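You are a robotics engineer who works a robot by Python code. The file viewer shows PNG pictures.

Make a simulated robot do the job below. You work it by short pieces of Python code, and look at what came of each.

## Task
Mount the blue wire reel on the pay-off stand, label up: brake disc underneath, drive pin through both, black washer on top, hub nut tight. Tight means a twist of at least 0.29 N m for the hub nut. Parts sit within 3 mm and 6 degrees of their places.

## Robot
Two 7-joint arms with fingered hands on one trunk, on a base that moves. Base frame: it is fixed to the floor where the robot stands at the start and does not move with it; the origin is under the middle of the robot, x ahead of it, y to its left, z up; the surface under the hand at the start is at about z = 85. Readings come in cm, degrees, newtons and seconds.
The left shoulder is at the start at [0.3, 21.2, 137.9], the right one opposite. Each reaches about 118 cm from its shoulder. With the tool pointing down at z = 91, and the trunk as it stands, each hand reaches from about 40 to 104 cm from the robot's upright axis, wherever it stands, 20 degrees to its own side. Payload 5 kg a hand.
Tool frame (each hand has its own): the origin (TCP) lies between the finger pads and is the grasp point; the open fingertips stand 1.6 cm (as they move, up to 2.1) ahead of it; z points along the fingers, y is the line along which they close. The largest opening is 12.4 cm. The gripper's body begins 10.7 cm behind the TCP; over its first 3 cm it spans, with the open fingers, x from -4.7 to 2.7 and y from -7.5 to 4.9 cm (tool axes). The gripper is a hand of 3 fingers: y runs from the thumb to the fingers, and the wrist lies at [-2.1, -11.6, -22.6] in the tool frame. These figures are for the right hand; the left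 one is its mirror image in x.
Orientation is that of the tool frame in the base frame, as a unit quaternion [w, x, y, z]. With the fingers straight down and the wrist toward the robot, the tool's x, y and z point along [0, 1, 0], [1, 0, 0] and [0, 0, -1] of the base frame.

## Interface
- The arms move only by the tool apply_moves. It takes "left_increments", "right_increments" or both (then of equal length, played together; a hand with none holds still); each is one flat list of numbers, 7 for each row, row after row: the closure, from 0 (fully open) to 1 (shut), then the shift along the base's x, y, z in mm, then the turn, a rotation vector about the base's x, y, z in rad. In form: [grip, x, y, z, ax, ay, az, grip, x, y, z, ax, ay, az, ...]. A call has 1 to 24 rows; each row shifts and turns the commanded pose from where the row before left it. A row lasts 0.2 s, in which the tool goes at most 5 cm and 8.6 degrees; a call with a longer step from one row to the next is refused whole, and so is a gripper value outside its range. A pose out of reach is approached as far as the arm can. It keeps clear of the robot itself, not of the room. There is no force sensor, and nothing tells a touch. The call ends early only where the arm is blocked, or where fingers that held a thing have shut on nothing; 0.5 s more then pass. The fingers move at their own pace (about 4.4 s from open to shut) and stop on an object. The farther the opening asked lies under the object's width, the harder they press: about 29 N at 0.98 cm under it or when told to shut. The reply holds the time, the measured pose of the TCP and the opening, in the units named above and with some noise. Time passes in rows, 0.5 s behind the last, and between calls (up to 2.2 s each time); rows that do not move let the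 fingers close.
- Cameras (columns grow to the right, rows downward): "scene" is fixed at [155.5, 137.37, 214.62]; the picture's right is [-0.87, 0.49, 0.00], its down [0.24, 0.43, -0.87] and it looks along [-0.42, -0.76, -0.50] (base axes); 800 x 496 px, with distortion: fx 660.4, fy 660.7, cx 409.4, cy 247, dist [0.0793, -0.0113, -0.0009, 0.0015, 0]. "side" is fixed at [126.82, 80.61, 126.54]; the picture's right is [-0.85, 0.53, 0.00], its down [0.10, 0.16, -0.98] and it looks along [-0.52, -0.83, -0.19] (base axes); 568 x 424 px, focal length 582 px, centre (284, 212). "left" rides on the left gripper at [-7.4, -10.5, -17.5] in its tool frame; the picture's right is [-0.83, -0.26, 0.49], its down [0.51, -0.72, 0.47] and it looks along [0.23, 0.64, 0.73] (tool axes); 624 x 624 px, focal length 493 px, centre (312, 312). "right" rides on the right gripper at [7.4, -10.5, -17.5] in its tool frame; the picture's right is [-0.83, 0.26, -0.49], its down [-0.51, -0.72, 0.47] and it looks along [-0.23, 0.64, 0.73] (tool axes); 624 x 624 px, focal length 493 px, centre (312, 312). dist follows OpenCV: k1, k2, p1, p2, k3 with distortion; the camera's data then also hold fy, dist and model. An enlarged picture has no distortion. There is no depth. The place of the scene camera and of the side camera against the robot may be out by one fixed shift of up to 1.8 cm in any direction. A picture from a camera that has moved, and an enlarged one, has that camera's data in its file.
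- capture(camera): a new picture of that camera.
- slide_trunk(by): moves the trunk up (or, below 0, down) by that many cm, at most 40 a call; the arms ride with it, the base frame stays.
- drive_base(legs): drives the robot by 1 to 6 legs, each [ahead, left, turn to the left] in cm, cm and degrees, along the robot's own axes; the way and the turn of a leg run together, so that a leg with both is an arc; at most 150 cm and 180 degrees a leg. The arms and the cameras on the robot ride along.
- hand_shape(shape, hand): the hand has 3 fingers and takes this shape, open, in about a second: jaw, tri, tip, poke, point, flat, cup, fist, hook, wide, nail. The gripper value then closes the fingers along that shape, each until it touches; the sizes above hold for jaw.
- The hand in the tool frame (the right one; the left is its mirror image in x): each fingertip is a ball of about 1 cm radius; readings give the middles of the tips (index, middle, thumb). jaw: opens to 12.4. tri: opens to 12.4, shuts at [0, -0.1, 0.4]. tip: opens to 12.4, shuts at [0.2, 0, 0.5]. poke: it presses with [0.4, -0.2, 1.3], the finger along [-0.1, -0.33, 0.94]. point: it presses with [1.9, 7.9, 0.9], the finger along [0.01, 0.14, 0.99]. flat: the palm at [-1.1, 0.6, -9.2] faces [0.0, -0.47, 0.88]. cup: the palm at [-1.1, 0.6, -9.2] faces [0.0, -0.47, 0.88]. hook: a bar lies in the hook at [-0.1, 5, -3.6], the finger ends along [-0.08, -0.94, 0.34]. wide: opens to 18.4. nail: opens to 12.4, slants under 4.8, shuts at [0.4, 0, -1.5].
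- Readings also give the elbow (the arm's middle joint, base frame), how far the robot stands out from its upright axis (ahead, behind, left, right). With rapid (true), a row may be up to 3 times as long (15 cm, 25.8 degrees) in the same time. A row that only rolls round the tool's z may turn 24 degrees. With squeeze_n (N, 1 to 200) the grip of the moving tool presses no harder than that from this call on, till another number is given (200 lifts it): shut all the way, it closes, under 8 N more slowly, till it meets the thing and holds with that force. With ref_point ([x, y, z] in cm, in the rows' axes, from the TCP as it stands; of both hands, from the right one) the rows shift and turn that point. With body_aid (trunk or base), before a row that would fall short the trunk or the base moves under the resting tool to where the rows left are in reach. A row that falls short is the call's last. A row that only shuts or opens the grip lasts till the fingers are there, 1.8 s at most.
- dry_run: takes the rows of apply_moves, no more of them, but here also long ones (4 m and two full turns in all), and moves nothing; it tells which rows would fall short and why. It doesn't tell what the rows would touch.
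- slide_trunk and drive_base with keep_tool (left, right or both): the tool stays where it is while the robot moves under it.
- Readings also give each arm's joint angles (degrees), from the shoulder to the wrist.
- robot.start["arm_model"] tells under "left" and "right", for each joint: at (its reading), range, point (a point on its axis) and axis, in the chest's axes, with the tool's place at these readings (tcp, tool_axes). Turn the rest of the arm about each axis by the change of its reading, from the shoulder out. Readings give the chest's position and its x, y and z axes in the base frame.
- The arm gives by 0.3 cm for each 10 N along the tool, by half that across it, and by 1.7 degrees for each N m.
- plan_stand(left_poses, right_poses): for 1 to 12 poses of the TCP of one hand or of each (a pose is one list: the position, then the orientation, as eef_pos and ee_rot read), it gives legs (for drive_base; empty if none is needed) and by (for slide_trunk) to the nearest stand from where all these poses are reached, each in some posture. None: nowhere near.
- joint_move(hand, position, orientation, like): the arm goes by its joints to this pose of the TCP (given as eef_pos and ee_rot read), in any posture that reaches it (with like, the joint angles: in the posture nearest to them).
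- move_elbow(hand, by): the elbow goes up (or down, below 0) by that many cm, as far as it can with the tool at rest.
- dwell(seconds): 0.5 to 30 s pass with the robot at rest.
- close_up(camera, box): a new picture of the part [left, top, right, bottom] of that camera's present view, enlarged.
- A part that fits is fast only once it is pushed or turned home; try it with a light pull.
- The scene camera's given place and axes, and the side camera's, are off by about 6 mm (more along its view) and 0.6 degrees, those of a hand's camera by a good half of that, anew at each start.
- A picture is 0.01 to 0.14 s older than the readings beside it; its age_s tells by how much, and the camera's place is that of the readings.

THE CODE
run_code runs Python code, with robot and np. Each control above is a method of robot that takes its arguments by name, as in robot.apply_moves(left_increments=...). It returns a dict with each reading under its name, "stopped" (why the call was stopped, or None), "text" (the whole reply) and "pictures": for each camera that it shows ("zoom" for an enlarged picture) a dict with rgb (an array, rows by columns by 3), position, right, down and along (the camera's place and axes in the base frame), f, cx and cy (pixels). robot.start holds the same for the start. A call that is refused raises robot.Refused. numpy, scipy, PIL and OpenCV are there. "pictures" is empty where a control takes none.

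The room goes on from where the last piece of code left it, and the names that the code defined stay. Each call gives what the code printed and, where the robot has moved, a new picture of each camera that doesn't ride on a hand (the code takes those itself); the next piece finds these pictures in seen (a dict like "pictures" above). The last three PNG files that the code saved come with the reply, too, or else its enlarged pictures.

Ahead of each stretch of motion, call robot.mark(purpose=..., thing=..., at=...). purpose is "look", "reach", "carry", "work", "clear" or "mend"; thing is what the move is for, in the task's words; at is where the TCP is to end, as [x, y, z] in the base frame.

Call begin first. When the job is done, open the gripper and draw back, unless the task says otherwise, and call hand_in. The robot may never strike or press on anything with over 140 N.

Request:
begin()

```text
The code runs in /workdir/runs/start0.
time: 0.0
left_eef_pos: [81.68, -16.13, 121.58]
left_ee_rot: [0.001, 0.707, 0.707, 0.0]
left_width: 12.37
left_shape: jaw
left_fingertips: [[-0.88, 7.2, 0.34], [1.63, 7.14, 0.54], [0.03, -7.24, 0.2]]
left_joint angles: [97.4, 7.8, -83.0, 72.7, 55.0, -81.0, 65.5]
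left_elbow: [48.16, 24.21, 138.92]
right_eef_pos: [39.12, -57.19, 117.61]
right_ee_rot: [0.0, 0.707, 0.708, 0.0]
right_width: 12.37
right_shape: jaw
right_fingertips: [[0.93, 7.07, 0.38], [-1.61, 7.18, 0.47], [-0.03, -7.2, 0.17]]
right_joint angles: [-3.8, 47.9, 49.6, 127.9, 64.8, -101.7, 3.1]
right_elbow: [-2.79, -58.32, 107.81]
trunk travel left (down, up): [-56.3, 0.0]
robot x, y, heading: [-0.07, 0.2, 0.1]
stands out: [91.2, 26.0, 32.3, 68.1]
chest position: [-1.61, 0.03, 138.23]
chest axes: [[0.9931, 0.0, -0.1172], [0.0, 1.0, 0.0], [0.1172, 0.0, 0.9931]]
at 0 s; pictures: scene, side
```

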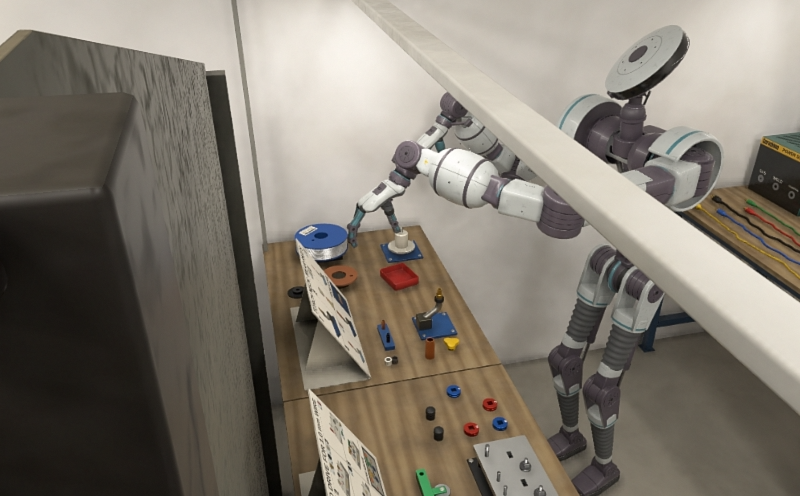

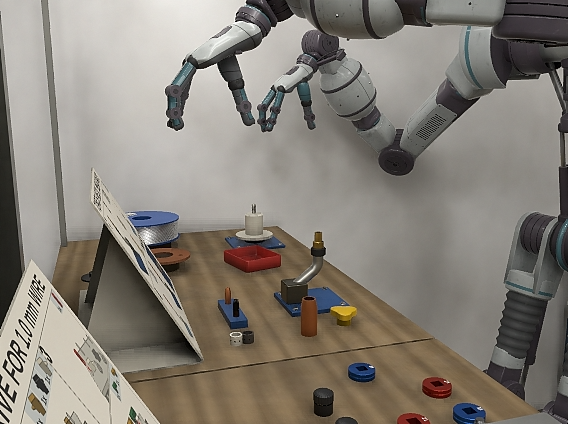

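```python
from PIL import Image
import json
def save(p,name):
    Image.fromarray(np.asarray(p['rgb']).astype(np.uint8)).save(name)
print(robot.start.keys())
print(robot.start['arm_model'])
r=robot.capture(camera='left'); pl0=r['pictures']['left']; save(pl0,'l0.png')
r=robot.capture(camera='right'); pr0=r['pictures']['right']; save(pr0,'r0.png')
r=robot.close_up(camera='scene',box=[270,200,470,324]); z=r['pictures']['zoom']; save(z,'z0.png'); zs0=z
print({k:v for k,v in z.items() if k!='rgb'})
print({k:v for k,v in pr0.items() if k!='rgb'})
```

```text
dict_keys(['stopped', 'text', 'time', 'left_eef_pos', 'left_ee_rot', 'left_width', 'left_shape', 'left_fingertips', 'left_joint angles', 'left_elbow', 'right_eef_pos', 'right_ee_rot', 'right_width', 'right_shape', 'right_fingertips', 'right_joint angles', 'right_elbow', 'trunk travel left (down, up)', 'robot x, y, heading', 'stands out', 'chest position', 'chest axes', 'pictures', 'arm_model'])
{'left': {'at': [97.37, 7.76, -83.02, 72.65, 55.02, -80.95, 65.52], 'range': [[-66.0, 170.0], [-23.0, 147.0], [-147.0, 147.0], [2.0, 144.0], [-164.0, 164.0], [-115.0, 115.0], [-172.0, 172.0]], 'point': [[2.0, 12.79, 0.0], [2.0, 21.17, 0.0], [16.1, 23.11, 1.82], [49.43, 24.1, 6.57], [58.4, 12.92, 9.25], [70.56, -14.06, 14.34], [74.36, -14.06, 10.36]], 'axis': [[0.0, -1.0, 0.0], [-0.1283, 0.0, 0.9917], [-0.9827, -0.1351, -0.1271], [0.1436, -0.1204, -0.9823], [-0.405, 0.8985, -0.1693], [-0.6575, -0.4149, -0.6289], [-0.6911, -0.0003, 0.7227]], 'slides': [False, False, False, False, False, False, False], 'tcp': [84.7, -16.19, -6.7], 'tool_axes': [[-0.0007, 1.0, -0.0002], [0.9931, 0.0007, 0.117], [0.117, -0.0001, -0.9931]]}, 'right': {'at': [-3.76, 47.91, 49.62, 127.85, 64.85, -101.67, 3.06], 'range': [[-66.0, 170.0], [-23.0, 147.0], [-147.0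, 147.0], [2.0, 144.0], [-164.0, 164.0], [-115.0, 115.0], [-172.0, 172.0]], 'point': [[2.0, -12.8, 0.0], [2.0, -21.17, 0.0], [1.37, -31.82, -9.6], [2.35, -58.51, -30.13], [11.74, -61.0, -19.25], [28.76, -59.43, 5.44], [32.56, -59.43, 1.46]], 'axis': [[0.0, -1.0, 0.0], [-0.9978, 0.0, 0.0656], [-0.044, -0.7421, -0.6688], [-0.7285, -0.4343, 0.5298], [0.5668, 0.0522, 0.8222], [0.0386, -0.9986, 0.0368], [0.6913, 0.0001, -0.7226]], 'slides': [False, False, False, False, False, False, False], 'tcp': [42.9, -57.29, -15.6], 'tool_axes': [[0.0, 1.0, 0.0001], [0.9931, 0.0, 0.1172], [0.1172, 0.0001, -0.9931]]}}
{'position': array([155.5 , 137.37, 214.62]), 'right': array([-0.8735,  0.4868,  0.    ]), 'down': array([ 0.242 ,  0.4343, -0.8676]), 'along': array([-0.4223, -0.7579, -0.4972]), 'f': 2648.2, 'cx': 557.3, 'cy': 189.4, 'age_s': 0.04}
{'position': array([ 28.47, -49.93, 135.04]), 'right': array([ 0.2634, -0.8299,  0.4918]), 'down': array([-0.7214, -0.5079, -0.4706]), 'along': array([ 0.6404, -0.2309, -0.7325]), 'f': 493.3, 'cx': 312.0, 'cy': 312.0, 'age_s': 0.041}
at 0 s; pictures: l0.png, r0.png, z0.png
```

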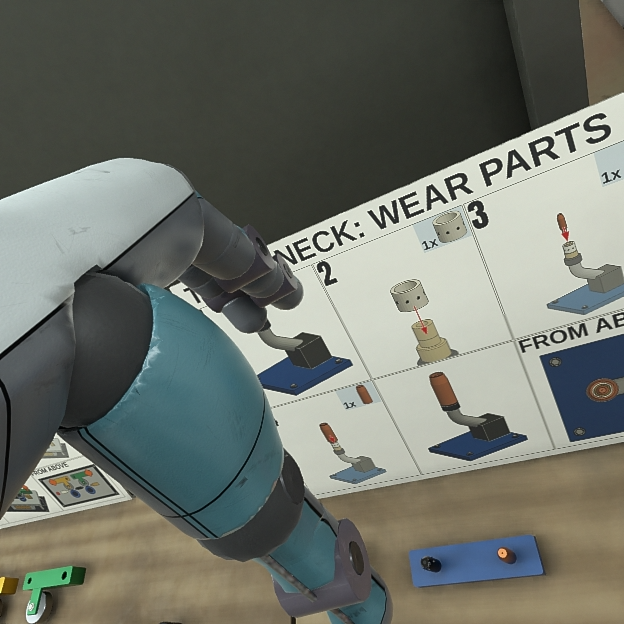

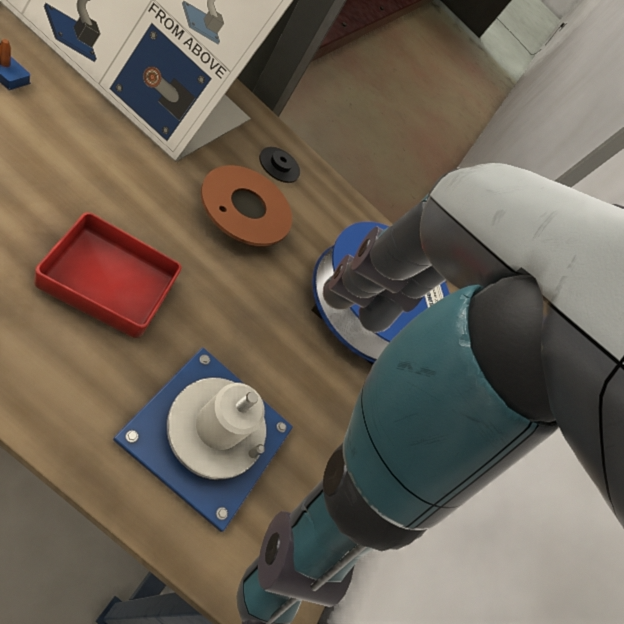

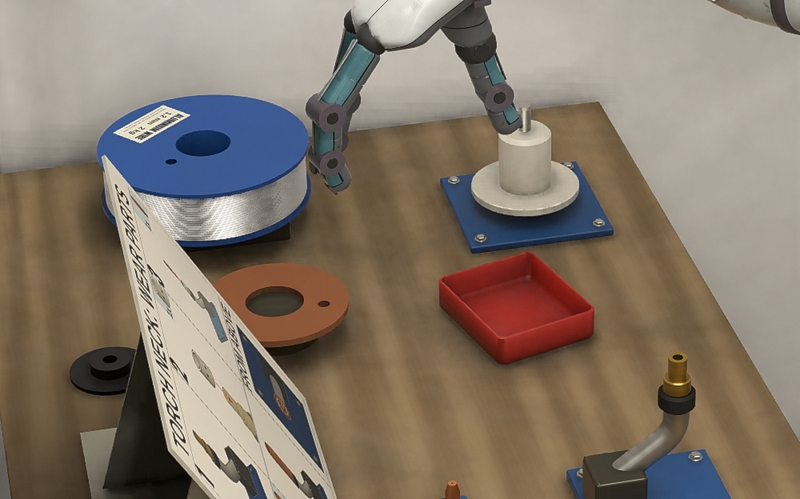

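```python
def zoom(cam,box,name):
    r=robot.close_up(camera=cam,box=box); z=r['pictures']['zoom']; save(z,name); return z
zr_stand=zoom('right',[105,335,305,535],'a.png')
zr_disc=zoom('right',[185,130,315,260],'b.png')
zsd=zoom('side',[70,170,300,340],'c.png')
```

```text
at 0 s; pictures: a.png, b.png, c.png
```

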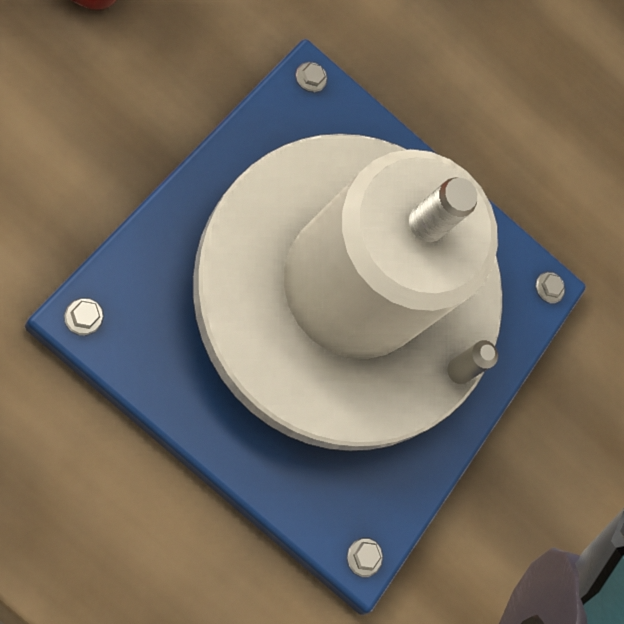

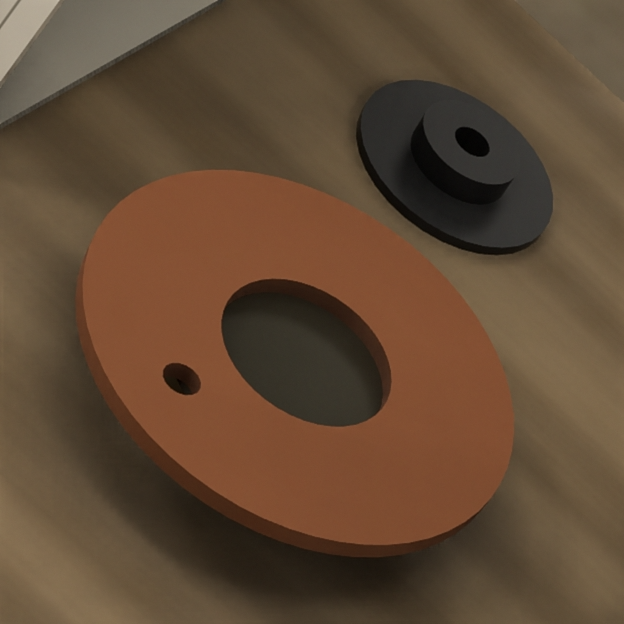

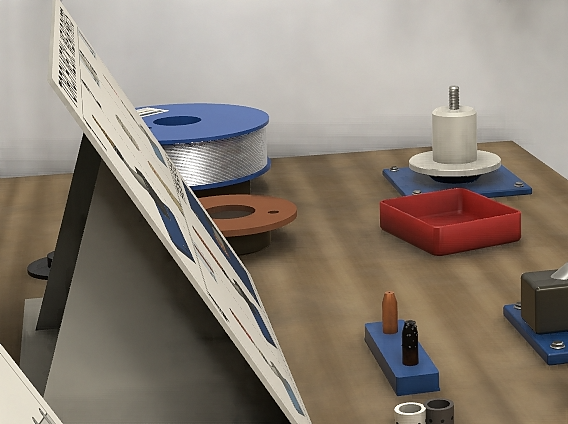

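```python
zs_y=zoom('scene',[360,280,493,380],'a.png')
zsd_y=zoom('side',[270,270,365,341],'b.png')
zs_reel=zoom('scene',[270,210,403,310],'c.png')
```

```text
at 0 s; pictures: a.png, b.png, c.png
```

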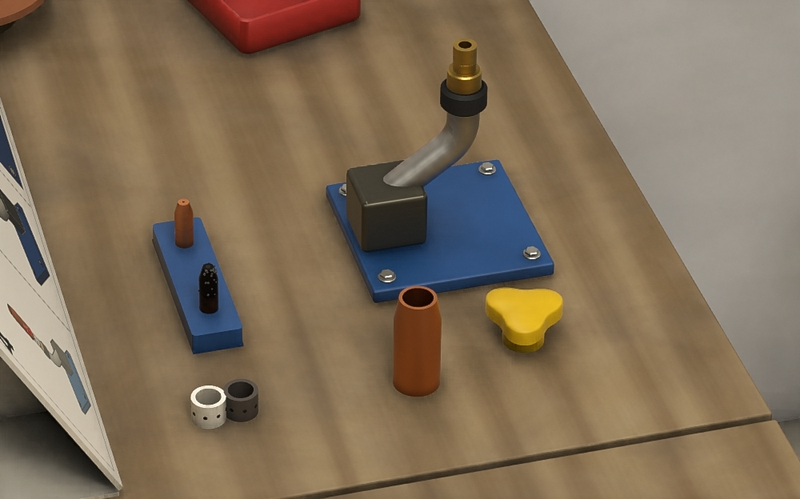

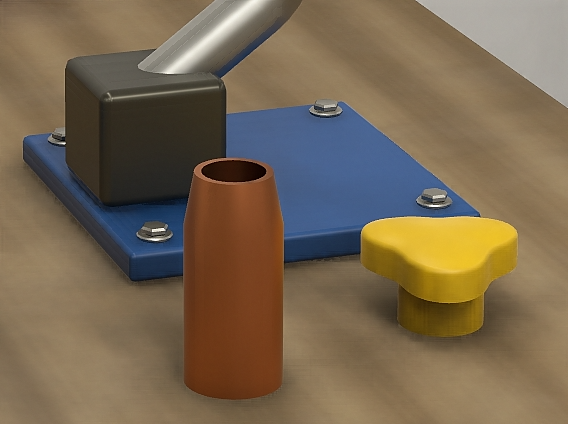

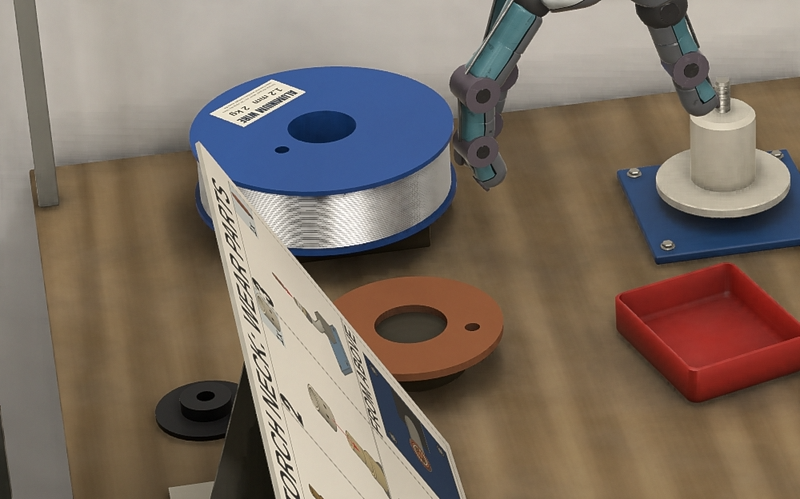

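```python
import cv2
from scipy.spatial.transform import Rotation as Rot
from scipy.optimize import least_squares
np.set_printoptions(precision=2,suppress=True,linewidth=150)
def ray(p,u,v):
    x=(u-p['cx'])/p['f']; y=(v-p['cy'])/p.get('fy',p['f'])
    if 'dist' in p:
        K=np.array([[p['f'],0,p['cx']],[0,p.get('fy',p['f']),p['cy']],[0,0,1]])
        x,y=cv2.undistortPoints(np.array([[[u,v]]],float),K,np.array(p['dist']))[0,0]
    d=x*np.array(p['right'])+y*np.array(p['down'])+np.array(p['along'])
    return np.array(p['position'],float),d/np.linalg.norm(d)
def proj(p,X):
    X=np.atleast_2d(X)-np.array(p['position'])
    z=X@np.array(p['along'])
    return np.stack([p['cx']+p['f']*(X@np.array(p['right']))/z,p['cy']+p.get('fy',p['f'])*(X@np.array(p['down']))/z],1)
def onz(p,u,v,z):
    o,d=ray(p,u,v); return o+d*(z-o[2])/d[2]
def tri(*obs):
    A=np.zeros((3,3));b=np.zeros(3);R=[]
    for p,u,v in obs:
        o,d=ray(p,u,v);M=np.eye(3)-np.outer(d,d);A+=M;b+=M@o;R.append((o,M))
    X=np.linalg.solve(A,b)
    return X,np.array([np.linalg.norm(M@(X-o)) for o,M in R])
print('stud top',tri((zr_stand,461,194),(zsd,454,87),(zs_reel,724,79)))
print('disc pinhole',tri((zr_disc,181.5,379),(zsd,273,211.5),(zs_reel,472,327)))
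print('disc centre',tri((zr_disc,306,352),(zsd,232,211),(zs_reel,411,323)))
print('washer hole',tri((zr_disc,472,142),(zs_reel,205.5,396.5)))
print('reel centre',tri((zsd,177,121),(zs_reel,322,127)))
print('nut top',tri((zsd_y,440,238),(zs_y,524,302)))
print('nozzle top',tri((zsd_y,233,170),(zs_y,418,297)))
print('bolts',tri((zr_stand,313,74),(zsd,416,192),(zs0,481,238)),tri((zr_stand,84,315),(zsd,519,184),(zs0,599,222)),tri((zr_stand,552,286),(zsd,394,168),(zs0,454,179)),sep='\n')
```

```text
stud top (array([ 49.68, -59.18,  97.18]), array([0.32, 1.  , 1.05]))
disc pinhole (array([ 76.2 , -48.12,  88.94]), array([0.31, 1.  , 0.94]))
disc centre (array([ 79.7 , -50.56,  88.99]), array([0.28, 0.93, 0.91]))
washer hole (array([ 95.36, -51.79,  86.18]), array([0.3, 0.3]))
reel centre (array([ 79.43, -66.78,  96.13]), array([0.06, 0.06]))
nut top (array([66.83,  3.95, 90.55]), array([0.16, 0.16]))
nozzle top (array([74.68,  4.6 , 94.3 ]), array([0.11, 0.11]))
bolts
(array([ 56.82, -55.1 ,  86.73]), array([0.32, 1.08, 1.15]))
(array([ 45.55, -52.2 ,  86.79]), array([0.35, 1.04, 1.18]))
(array([ 53.94, -66.18,  86.86]), array([0.33, 1.06, 1.13]))
at 0 s; pictures: none, as the robot has not moved
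```

```python
def Rq(q): return Rot.from_quat([q[1],q[2],q[3],q[0]]).as_matrix()
def qR(R):
    q=Rot.from_matrix(R).as_quat(); return [float(q[3]),float(q[0]),float(q[1]),float(q[2])]
def tips(r,h):
    return np.array(r[h+'_eef_pos'])+np.array(r[h+'_fingertips'])@Rq(r[h+'_ee_rot']).T
S=robot.start
def draw(p,pts_list,name,col=(0,255,0),rad=1,scale=1):
    im=np.ascontiguousarray(np.asarray(p['rgb']).astype(np.uint8)).copy()
    if scale!=1: im=cv2.resize(im,None,fx=scale,fy=scale,interpolation=cv2.INTER_CUBIC)
    for P in pts_list:
        for u,v in proj(p,P):
            if abs(u)<5000 and abs(v)<5000: cv2.circle(im,(int(round(u*scale)),int(round(v*scale))),rad,col,-1)
    Image.fromarray(im).save(name)
zsd_h=zoom('side',[150,40,330,175],'a.png')
draw(zsd_h,[tips(S,'left'),tips(S,'right')],'a.png',scale=2,rad=3)
zs_h=zoom('scene',[325,170,458,270],'b.png')
draw(zs_h,[tips(S,'left'),tips(S,'right')],'b.png',scale=1.5,rad=3)
print(tips(S,'left'),tips(S,'right'))
print(proj(zs_h,tips(S,'left')),proj(zs_h,tips(S,'right')))
```

```text
[[ 88.88 -17.01 121.25]
 [ 88.82 -14.5  121.05]
 [ 74.44 -16.1  121.37]] [[ 46.19 -56.25 117.23]
 [ 46.3  -58.79 117.14]
 [ 31.92 -57.23 117.44]]
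[[197.03 346.82]
 [216.46 368.26]
 [423.94 294.13]] [[506.22  27.69]
 [487.96  16.96]
 [665.38 -16.81]]
at 0 s; pictures: a.png, b.png
```

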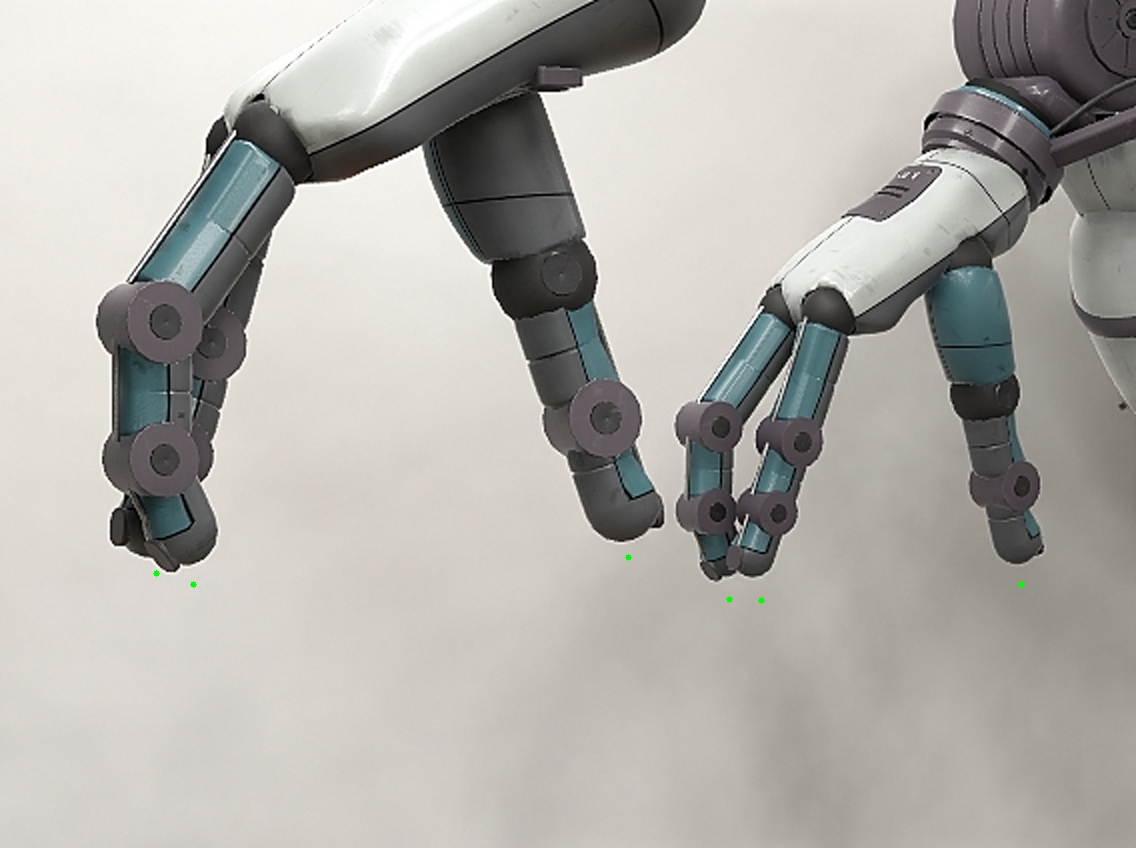

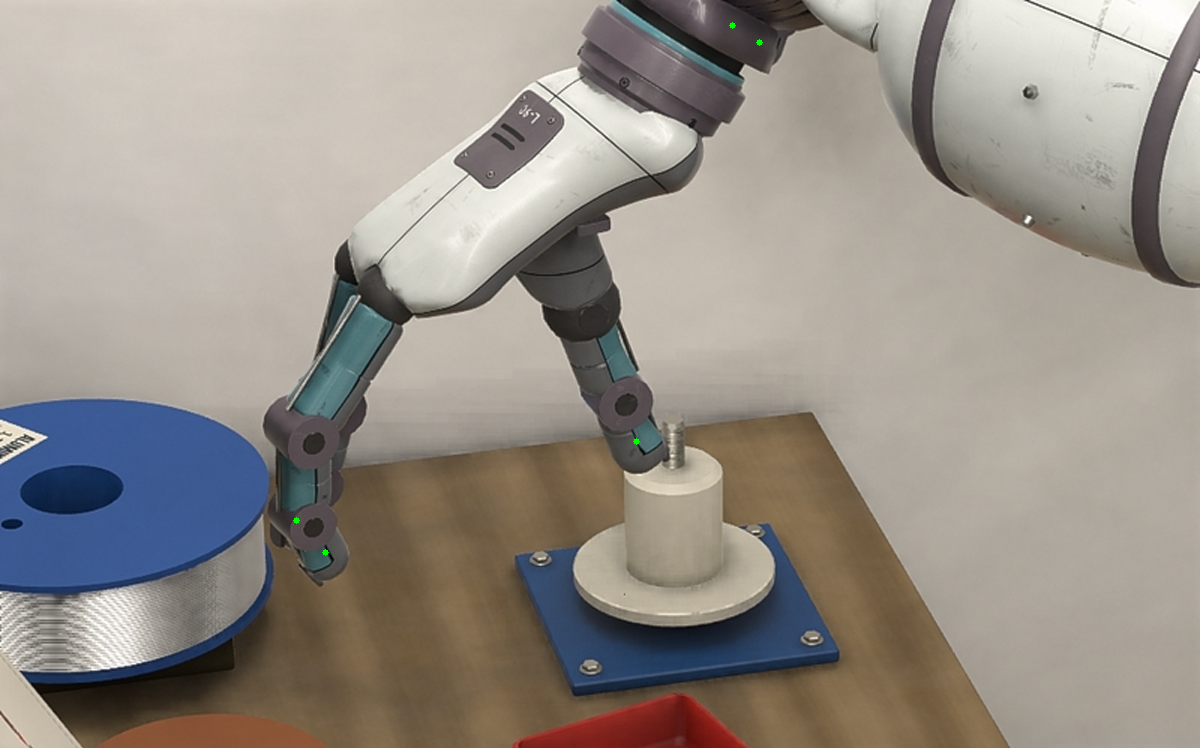

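```python
for p,c in [(zr_stand,'right'),(zr_disc,'right'),(pr0,'right'),(pl0,'left'),(zsd,'side'),(zsd_y,'side'),(zsd_h,'side'),(zs0,'scene'),(zs_y,'scene'),(zs_reel,'scene'),(zs_h,'scene')]: p['cam']=c
def zoom(cam,box,name=None):
    r=robot.close_up(camera=cam,box=[int(b) for b in box]); z=r['pictures']['zoom']; z['cam']=cam
    if name: save(z,name)
    return z
def cap(cam,name=None):
    r=robot.capture(camera=cam); z=r['pictures'][cam]; z['cam']=cam
    if name: save(z,name)
    return z
zsd_st=zoom('side',[205,195,305,270],'a.png')
zr_tray=zoom('right',[20,190,190,360],'b.png')
zl_tip=zoom('left',[400,490,554,624],'c.png')
```

```text
at 0 s; pictures: a.png, b.png, c.png
```

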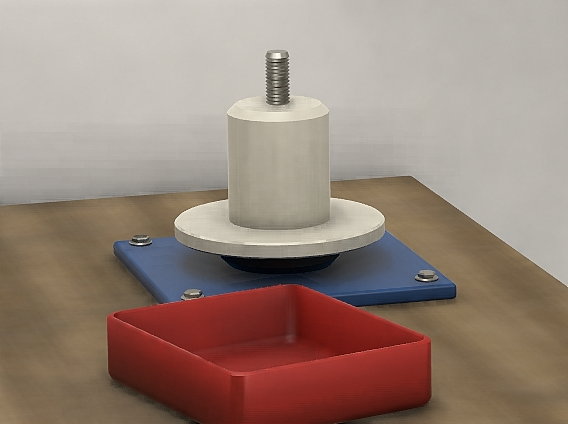

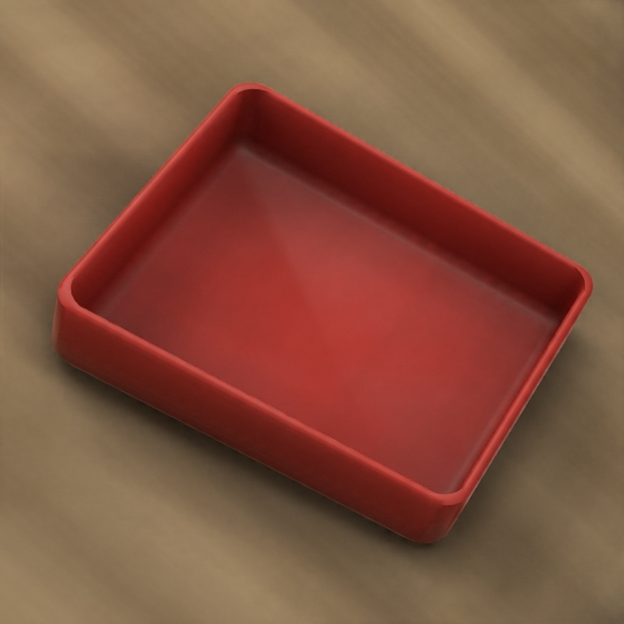

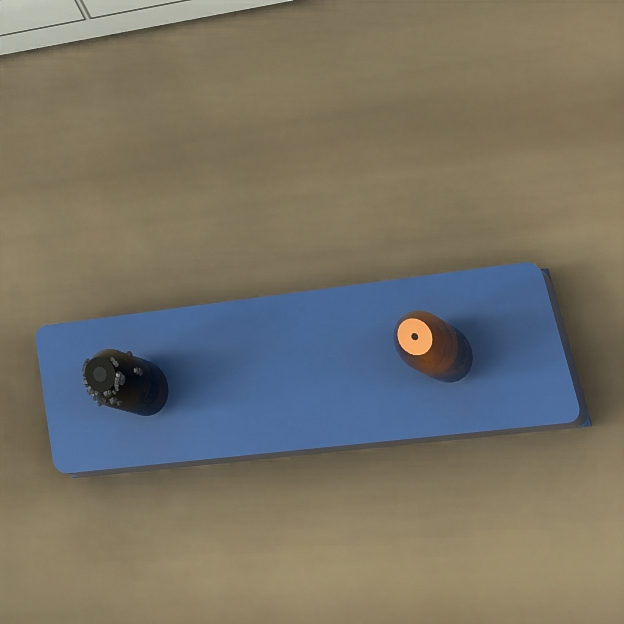

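```python
zsd_reel=zoom('side',[105,200,205,275],'a.png')
zr_reel=zoom('right',[300,210,460,370],'b.png')
zr_tip=zoom('right',[0,10,104,114],'c.png')
```

```text
at 0 s; pictures: a.png, b.png, c.png
```

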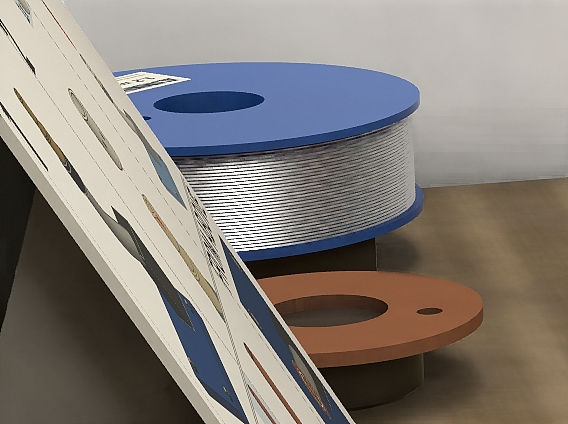

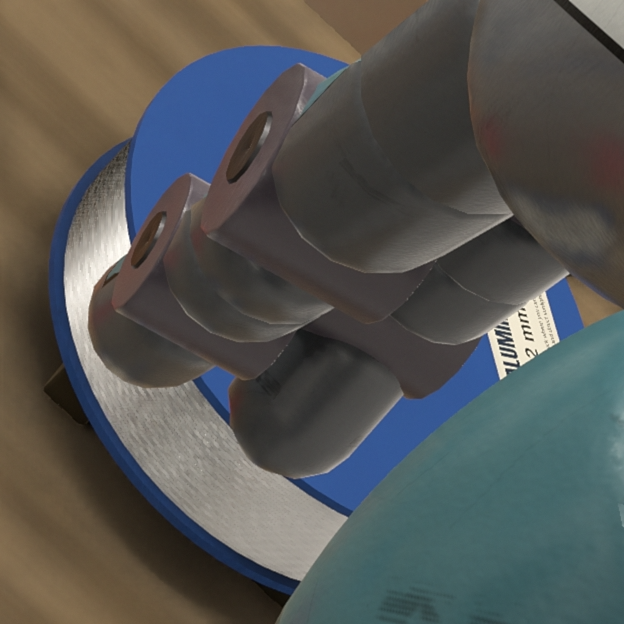

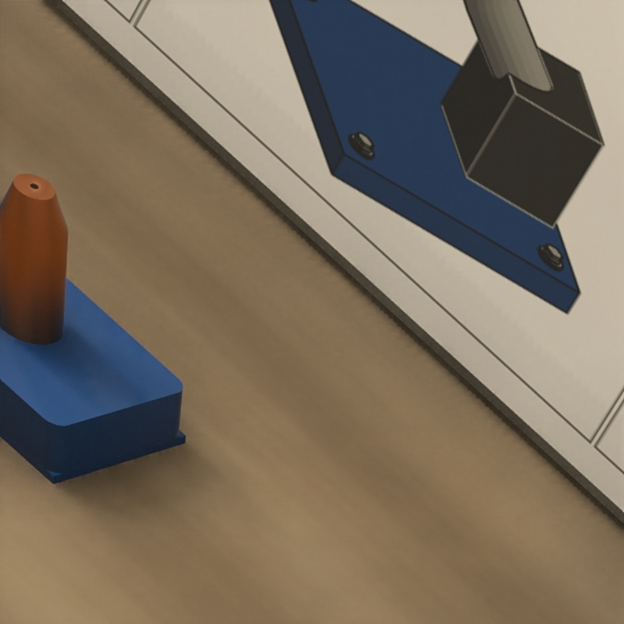

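```python
CAMS=['scene','side','left','right']
CAL={c:np.zeros(6) for c in CAMS}
def cor(p,cal=None):
    c=(cal or CAL)[p['cam']]
    Rm=np.stack([p['right'],p['down'],p['along']],1).astype(float)
    U,_,Vt=np.linalg.svd(Rm); Rm=U@Vt
    q=dict(p); q['position']=np.array(p['position'])+Rm@c[:3]
    R2=Rm@Rot.from_rotvec(np.radians(c[3:])).as_matrix()
    q['right'],q['down'],q['along']=R2[:,0],R2[:,1],R2[:,2]
    return q
LM={
 'stud':[(zr_stand,461,194),(zsd_st,277.3,51.5),(zs_h,673/1.5,418/1.5)],
 'b1':[(zr_stand,313.5,74),(zsd_st,193,292),(zs_h,590.5/1.5,664.5/1.5)],
 'b2':[(zr_stand,85,315),(zsd_st,427,272),(zs_h,812/1.5,636/1.5)],
 'b3':[(zr_stand,553,286),(zsd_st,140.5,237),(zs_h,540.5/1.5,556.5/1.5)],
 'b4':[(zr_stand,367,557),(zs_h,755.5/1.5,528.5/1.5)],
 'dpin':[(zr_disc,181.7,379),(zsd_reel,429.3,311.3),(zs_reel,472,327)],
 'tip':[(zr_tip,34.5,186.5),(zl_tip,414.7,336.7),(zs_y,183.5,202),(zsd,389.5,292.5)],
 'tip2':[(zl_tip,100,374),(zs_y,208,266),(zsd,410,322)],
 'nozzle':[(zsd_y,233.5,170.5),(zs_y,418,297.3)],
 'reelc':[(zsd_reel,209,102),(zs_reel,322,127)],
}
tl,tr=tips(S,'left'),tips(S,'right')
FIX=[(zsd_h,186/2,533/2,tl[1]),(zsd_h,618/2,507/2,tl[2]),(zsd_h,753/2,556/2,tr[0]),(zsd_h,1016/2,541/2,tr[2]),(zs_h,327/1.5,558/1.5,tl[1]),(zs_h,637/1.5,449/1.5,tl[2])]
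def BA(verbose=True):
    names=list(LM); X0=np.array([tri(*[(cor(p),u,v) for p,u,v in LM[n]])[0] for n in names])
    Rs={c:np.stack([S['pictures'][c][k] for k in('right','down','along')],1) for c in('scene','side')}
    def res(x,rep=False):
        cal={c:x[6*i:6*i+6] for i,c in enumerate(CAMS)}; sh=x[24:27]; X=x[27:].reshape(-1,3); out=[]
        for c in('scene','side'):
            out+=list((cal[c][:3]-Rs[c].T@sh)/np.array([.35,.35,.6]))+list(cal[c][3:]/.4)
        for c in('left','right'): out+=list(cal[c][:3]/np.array([.2,.2,.3]))+list(cal[c][3:]/.25)
        out+=list(sh/1.0)
        for n,P in zip(names,X):
            e=[]
            for p,u,v in LM[n]:
                q=cor(p,cal); d=np.linalg.norm(P-q['position']); r=(proj(q,P)[0]-[u,v])/p['f']*d
                out+=list(r/0.05); e.append(np.linalg.norm(r))
            if rep: print(n,P,np.array(e))
        for p,u,v,P in FIX:
            q=cor(p,cal); d=np.linalg.norm(P-q['position']); r=(proj(q,P)[0]-[u,v])/p['f']*d
            out+=list(r/0.15)
            if rep: print('fix',p['cam'],r)
        return np.array(out)
    x0=np.concatenate([np.concatenate([CAL[c] for c in CAMS]),np.zeros(3),X0.ravel()])
    s=least_squares(res,x0,loss='soft_l1',f_scale=2)
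    for i,c in enumerate(CAMS): CAL[c]=s.x[6*i:6*i+6].copy()
    if verbose: res(s.x,True); print(CAL,s.x[24:27])
    return dict(zip(names,s.x[27:].reshape(-1,3)))
PT=BA()
```

```text
stud [ 49.62 -59.42  96.4 ] [0.03 0.04 0.06]
b1 [ 56.7  -55.19  86.09] [0. 0. 0.]
b2 [ 45.41 -52.32  86.11] [0.01 0.02 0.03]
b3 [ 53.82 -66.46  86.06] [0.01 0.03 0.02]
b4 [ 42.5  -63.54  86.15] [0.02 0.03]
dpin [ 76.18 -48.04  88.34] [0. 0. 0.]
tip [ 79.17 -16.76  89.6 ] [0.   0.01 0.01 0.01]
tip2 [80.91 -9.96 89.62] [0.01 0.03 0.03]
nozzle [72.32  1.   91.45] [0. 0.]
reelc [ 77.36 -72.53  93.25] [0.01 0.01]
fix side [-0.06  0.05]
fix side [0.09 0.02]
fix side [0.05 0.01]
fix side [-0.03 -0.03]
fix scene [-0.03 -0.01]
fix scene [ 0.07 -0.03]
{'scene': array([ 0.21,  0.51,  0.33,  0.24, -0.09, -0.29]), 'side': array([-0.13,  0.5 ,  0.51, -0.47,  0.12,  0.2 ]), 'left': array([ 0.03,  0.02, -0.02, -0.04,  0.03, -0.05]), 'right': array([-0.09,  0.03, -0.26, -0.08, -0.2 ,  0.1 ])} [-0.11 -0.12 -0.56]
at 0 s; pictures: none, as the robot has not moved
```

```python
from scipy.ndimage import map_coordinates, gaussian_filter
def circ(c,r,n=90,a0=0,a1=360,R=None):
    a=np.radians(np.linspace(a0,a1,n,endpoint=False)); P=np.stack([r*np.cos(a),r*np.sin(a),0*a],1)
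    if R is not None: P=P@R.T
    return np.array(c)+P
def fitpts(obs,z=None,x0=None):
    # obs: list of (pic, [(u,v),...]); horizontal circle
    def res(x):
        zz=z if z is not None else x[3]; out=[]
        for p,uv in obs:
            q=cor(p); C=proj(q,circ([x[0],x[1],zz],x[2],720)); d=np.linalg.norm(np.array([x[0],x[1],zz])-q['position'])
            for a in uv:
                i=np.argmin(((C-a)**2).sum(1)); t=C[(i+1)%720]-C[i-1]; t/=np.linalg.norm(t)
                e=np.array(a)-C[i]; out.append((t[0]*e[1]-t[1]*e[0])/p['f']*d)
        return np.array(out)
    s=least_squares(res,x0 if z is None else x0[:3],loss='soft_l1',f_scale=0.02,diff_step=1e-5)
    return s.x,np.sqrt(np.mean(s.fun**2))
def edges(p,c,r,w=6,n=120,thr=3,R=None,keep=None):
    q=cor(p); C=proj(q,circ(c,r,n,R=R)); im=gaussian_filter(np.asarray(p['rgb']).astype(float),(0.8,0.8,0)); out=[]
    s=np.arange(-w,w+.01,.25)
    for i in range(n):
        t=C[(i+1)%n]-C[i-1]; t/=np.linalg.norm(t); nn=np.array([-t[1],t[0]])
        P=C[i]+s[:,None]*nn
        if P.min()<1 or P[:,0].max()>im.shape[1]-2 or P[:,1].max()>im.shape[0]-2: continue
        if keep and not keep(*C[i]): continue
        v=sum(np.stack([map_coordinates(im[...,k],[P[:,1]+o*t[1]-.5,P[:,0]+o*t[0]-.5],order=1) for k in range(3)],1) for o in(-1,0,1))/3
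        g=np.linalg.norm(v[4:]-v[:-4],axis=1); j=np.argmax(g)
        if g[j]>thr and 0<j<len(g)-1: out.append(P[j+2])
    return out
print('disc out',fitpts([(zr_disc,[(82,280),(215,170),(514,425),(380,544),(120,195),(400,238)]),(zsd_reel,[(483,306),(340,271),(340,351),(420,338)]),(zs_reel,[(503,322),(415,276),(410,373)])],x0=[79.7,-50.5,6,88.3]))
print('disc in',fitpts([(zr_disc,[(221,325),(275,279),(391,378),(338,426)]),(zsd_reel,[(388,309),(335,294),(320,327)]),(zs_reel,[(374,326),(448,321),(411,305),(411,342)])],x0=[79.7,-50.5,2.4,88.3]))
print('reel out',fitpts([(zr_reel,[(262,45),(132,140),(126,200),(330,508),(580,330)]),(zsd_reel,[(420,100),(230,63),(200,147),(300,138)]),(zs_reel,[(190,133),(454,122),(325,66),(320,191)])],x0=[77.4,-72.5,9,93.2]))
print('reel in',fitpts([(zsd_reel,[(153,104),(265,100),(209,91),(209,113)]),(zs_reel,[(288,128),(356,125),(322,111),(322,143)])],x0=[77.4,-72.5,2.4,93.2]))
print('reel pin',onz(cor(zs_reel),282,149.7,93.25))
print('flange',fitpts([(zr_stand,[(340,134),(199,280),(355,444),(502,300)]),(zsd_st,[(174,223),(385,220),(280,246)]),(zs_h,[(573/1.5,570/1.5),(775/1.5,565/1.5),(675/1.5,616/1.5)])],x0=[49.6,-59.4,5,88]))
print('spindle top',fitpts([(zr_stand,[(342,222),(425,309),(497,235),(415,150)]),(zsd_st,[(227,113),(329,112),(278,122)])],x0=[49.6,-59.4,2.3,94]))
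print('washer',fitpts([(zr_disc,[(360,120),(415,80),(553,205),(500,248)]),(zs_reel,[(156,410),(205,381),(205,436)])],x0=[95,-51.8,3.3,85.5]))
print('washer boss',fitpts([(zr_disc,[(423,122),(490,184),(450,99),(518,165)]),(zs_reel,[(181,398),(205,411),(230,395)])],x0=[95,-51.8,1.6,86.5]))
print('washer hole',tri((cor(zr_disc),472,142),(cor(zs_reel),205.5,396.5)))
print('nut top',tri((cor(zsd_y),441,238),(cor(zs_y),524,301)))
print('nut foot',fitpts([(zsd_y,[(398,320),(483,322),(441,336.5)]),(zs_y,[(503,339),(543,339),(523,352)])],x0=[64,0,1.2,85]))
```

```text
disc out (array([ 79.82, -50.53,   6.6 ,  88.37]), np.float64(0.04455817158644766))
disc in (array([ 79.84, -50.55,   2.61,  88.35]), np.float64(0.02884650738357437))
reel out (array([ 77.25, -72.59,  10.05,  93.2 ]), np.float64(0.07438682791194062))
reel in (array([ 77.35, -72.54,   2.6 ,  93.25]), np.float64(0.022945601706990375))
reel pin [ 81.37 -70.63  93.25]
flange (array([ 49.65, -59.39,   5.21,  87.85]), np.float64(0.030704222414571315))
spindle top (array([ 49.65, -59.4 ,   2.5 ,  93.35]), np.float64(0.013614995821048217))
washer (array([ 95.12, -51.67,   3.6 ,  85.32]), np.float64(0.028032400391526647))
washer boss (array([ 95.24, -51.67,   1.77,  86.24]), np.float64(0.05488480138378218))
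washer hole (array([ 95.18, -51.68,  86.29]), array([0.03, 0.03]))
nut top (array([63.92, -0.05, 87.35]), array([0.05, 0.05]))
nut foot (array([64.32,  0.57,  1.27, 84.95]), np.float64(0.023118519828449015))
at 0 s; pictures: none, as the robot has not moved
```

```python
ps=dict(S['pictures']['scene']); ps['cam']='scene'; pd=dict(S['pictures']['side']); pd['cam']='side'
print({k:v for k,v in ps.items() if k!='rgb'})
for uv in [(505,364),(545,356),(660,336),(700,329)]: print('wall foot',onz(cor(ps),*uv,0))
print('table corner',onz(cor(zs_h),811/1.5,412/1.5,85),onz(cor(zsd_st),411,176,85),onz(cor(zs_reel),30,170,85),onz(cor(zs_y),771,416,85))
print('table edge',onz(cor(pr0),0,440,85),onz(cor(pr0),215,622,85))
print('poster foot',onz(cor(pr0),177,160,85),onz(cor(pr0),249,119,85),onz(cor(zs_reel),169,487,85))
print('poster top far',tri((cor(zs_reel),199,144),(cor(pd),94,168)))
print('poster top near',tri((cor(ps),313,312),(cor(pd),91,202)))
# pin
for z in (89.6,89.8,90,90.2,90.4):
    P=onz(cor(zr_stand),487,353,z); d=P[:2]-[49.65,-59.4]; print(z,P,np.hypot(*d),np.degrees(np.arctan2(d[1],d[0])))
print('pin foot',fitpts([(zr_stand,[(448,367),(451,378),(461,383),(470,379)])],z=87.85,x0=[47.6,-63.3,0.4]))
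print('block',onz(cor(zs_reel),430,246,85),onz(cor(zr_reel),44,392,85),onz(cor(zr_reel),280,607,85),onz(cor(zs_reel),310,259,85))
c=np.array([77.35,-72.54])
draw(cor(zsd_reel),[circ([*c,93.25],10),circ([*c,87.75],10),circ([*c,90.5],9.5),circ([79.83,-50.54,88.35],6.6),circ([79.83,-50.54,87.75],6.6),circ([79.83,-50.54,85],4)],'a.png',scale=2)
draw(cor(zr_reel),[circ([*c,93.25],10),circ([*c,87.75],10),circ([*c,88.15],9.5)],'b.png',scale=1.5)
zw=zoom('scene',[400,150,800,398],'c.png')
```

```text
{'position': array([155.5 , 137.37, 214.62]), 'right': array([-0.87,  0.49,  0.  ]), 'down': array([ 0.24,  0.43, -0.87]), 'along': array([-0.42, -0.76, -0.5 ]), 'f': 660.4, 'cx': 409.4, 'cy': 247.0, 'fy': 660.7, 'dist': array([ 0.08, -0.01, -0.  ,  0.  ,  0.  ]), 'model': 'radial', 'age_s': 0.04, 'cam': 'scene'}
wall foot [-12.4  -65.93   0.  ]
wall foot [-33.93 -61.45   0.  ]
wall foot [-97.55 -46.23   0.  ]
wall foot [-120.77  -40.8     0.  ]
table corner [ 32.19 -75.59  85.  ] [ 32.4  -75.17  85.  ] [ 95.19 -91.3   85.  ] [55.15 14.08 85.  ]
table edge [ 40.46 -42.67  85.  ] [ 34.15 -66.88  85.  ]
poster foot [ 82.95 -39.07  85.  ] [100.87 -43.62  85.  ] [100.73 -44.13  85.  ]
poster top far (array([ 96.67, -42.81, 111.3 ]), array([0.15, 0.15]))
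poster top near (array([107.26,  -2.1 , 111.43]), array([0.02, 0.02]))
89.6 [ 48.76 -63.88  89.6 ] 4.566675632050622 -101.26397912875943
89.8 [ 48.67 -63.82  89.8 ] 4.524805721671291 -102.53430422902979
90 [ 48.58 -63.76  90.  ] 4.485200948836818 -103.82770895578479
90.2 [ 48.49 -63.69  90.2 ] 4.447921821041511 -105.1434745378574
90.4 [ 48.4  -63.63  90.4 ] 4.4130272764646445 -106.48076292890157
pin foot (array([ 25.32, -54.39,  24.81]), np.float64(0.15592852622152997))
block [ 72.04 -65.17  85.  ] [ 72.01 -65.25  85.  ] [ 69.11 -76.35  85.  ] [ 80.84 -67.76  85.  ]
at 0 s; pictures: a.png, b.png, c.png
```

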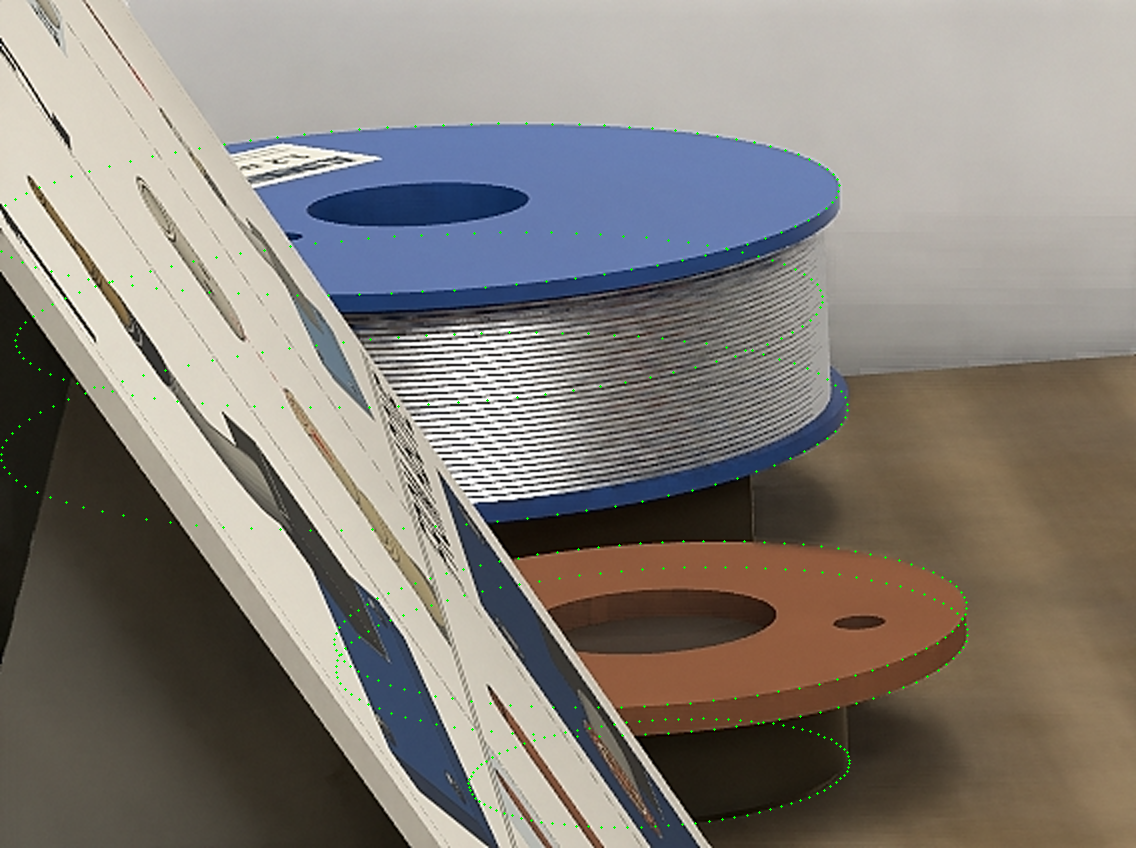

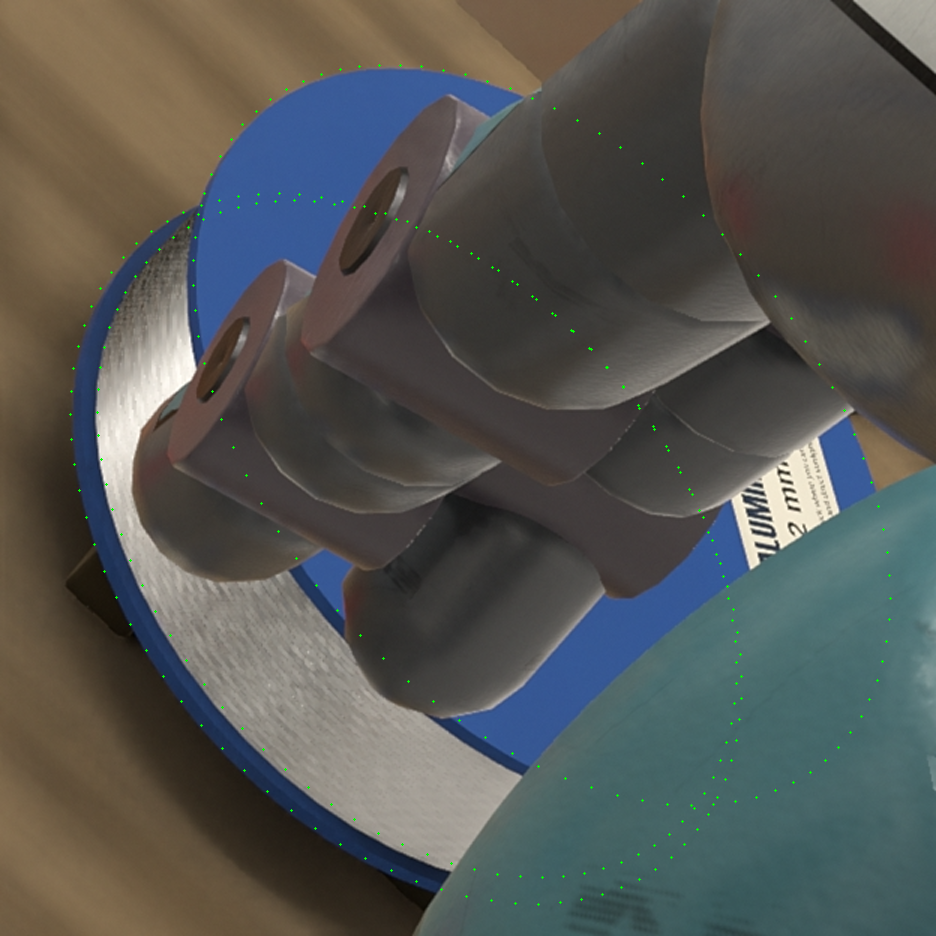

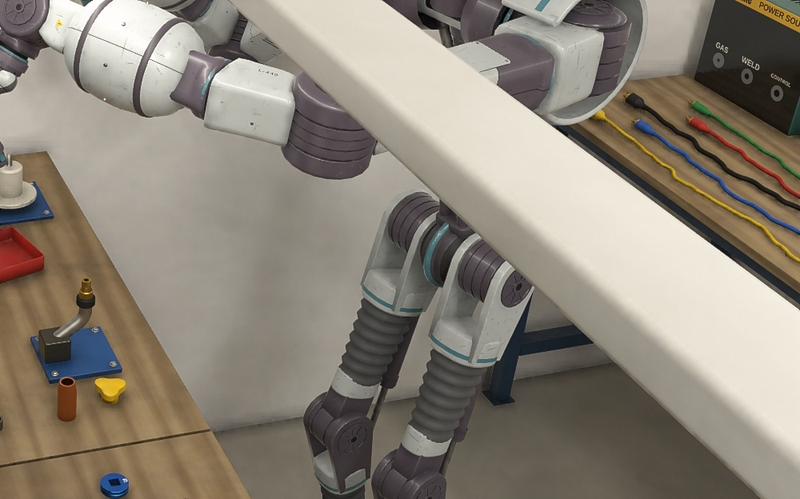

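```python
TH=np.radians(-14.3); RT=np.array([[np.cos(TH),-np.sin(TH),0],[np.sin(TH),np.cos(TH),0],[0,0,1]])
def T(P): return np.array(P)@RT     # base->table
def B(P): return np.array(P)@RT.T
print('post foot',T(onz(cor(zs_reel),39,207,85)),T(onz(cor(zs_reel),58,205,85)))
za=zoom('side',[260,10,440,145],'a.png')
zb=zoom('side',[0,130,180,265],'b.png')
zc=zoom('right',[420,0,624,204],'c.png')
print(proj(cor(za),pr0['position']))
for k in PT: print(k,T(PT[k]))
for uv in [(218,431),(300,416),(520,379),(590,366)]: print('wall foot',T(onz(cor(zw),*uv,0)))
```

```text
post foot [114.5 -58.8  85. ] [113.04 -58.75  85.  ]
[[244.63 160.33]]
stud [ 62.76 -45.32  96.4 ]
b1 [ 68.58 -39.48  86.09]
b2 [ 56.92 -39.48  86.11]
b3 [ 68.56 -51.11  86.06]
b4 [ 56.87 -51.08  86.15]
dpin [ 85.68 -27.74  88.34]
tip [80.85  3.31 89.6 ]
tip2 [80.87 10.34 89.62]
nozzle [69.83 18.83 91.45]
reelc [ 92.88 -51.18  93.25]
wall foot [  4.3  -66.79   0.  ]
wall foot [-17.91 -67.13   0.  ]
wall foot [-80.34 -66.86   0.  ]
wall foot [-101.6   -67.24    0.  ]
at 0 s; pictures: a.png, b.png, c.png
```

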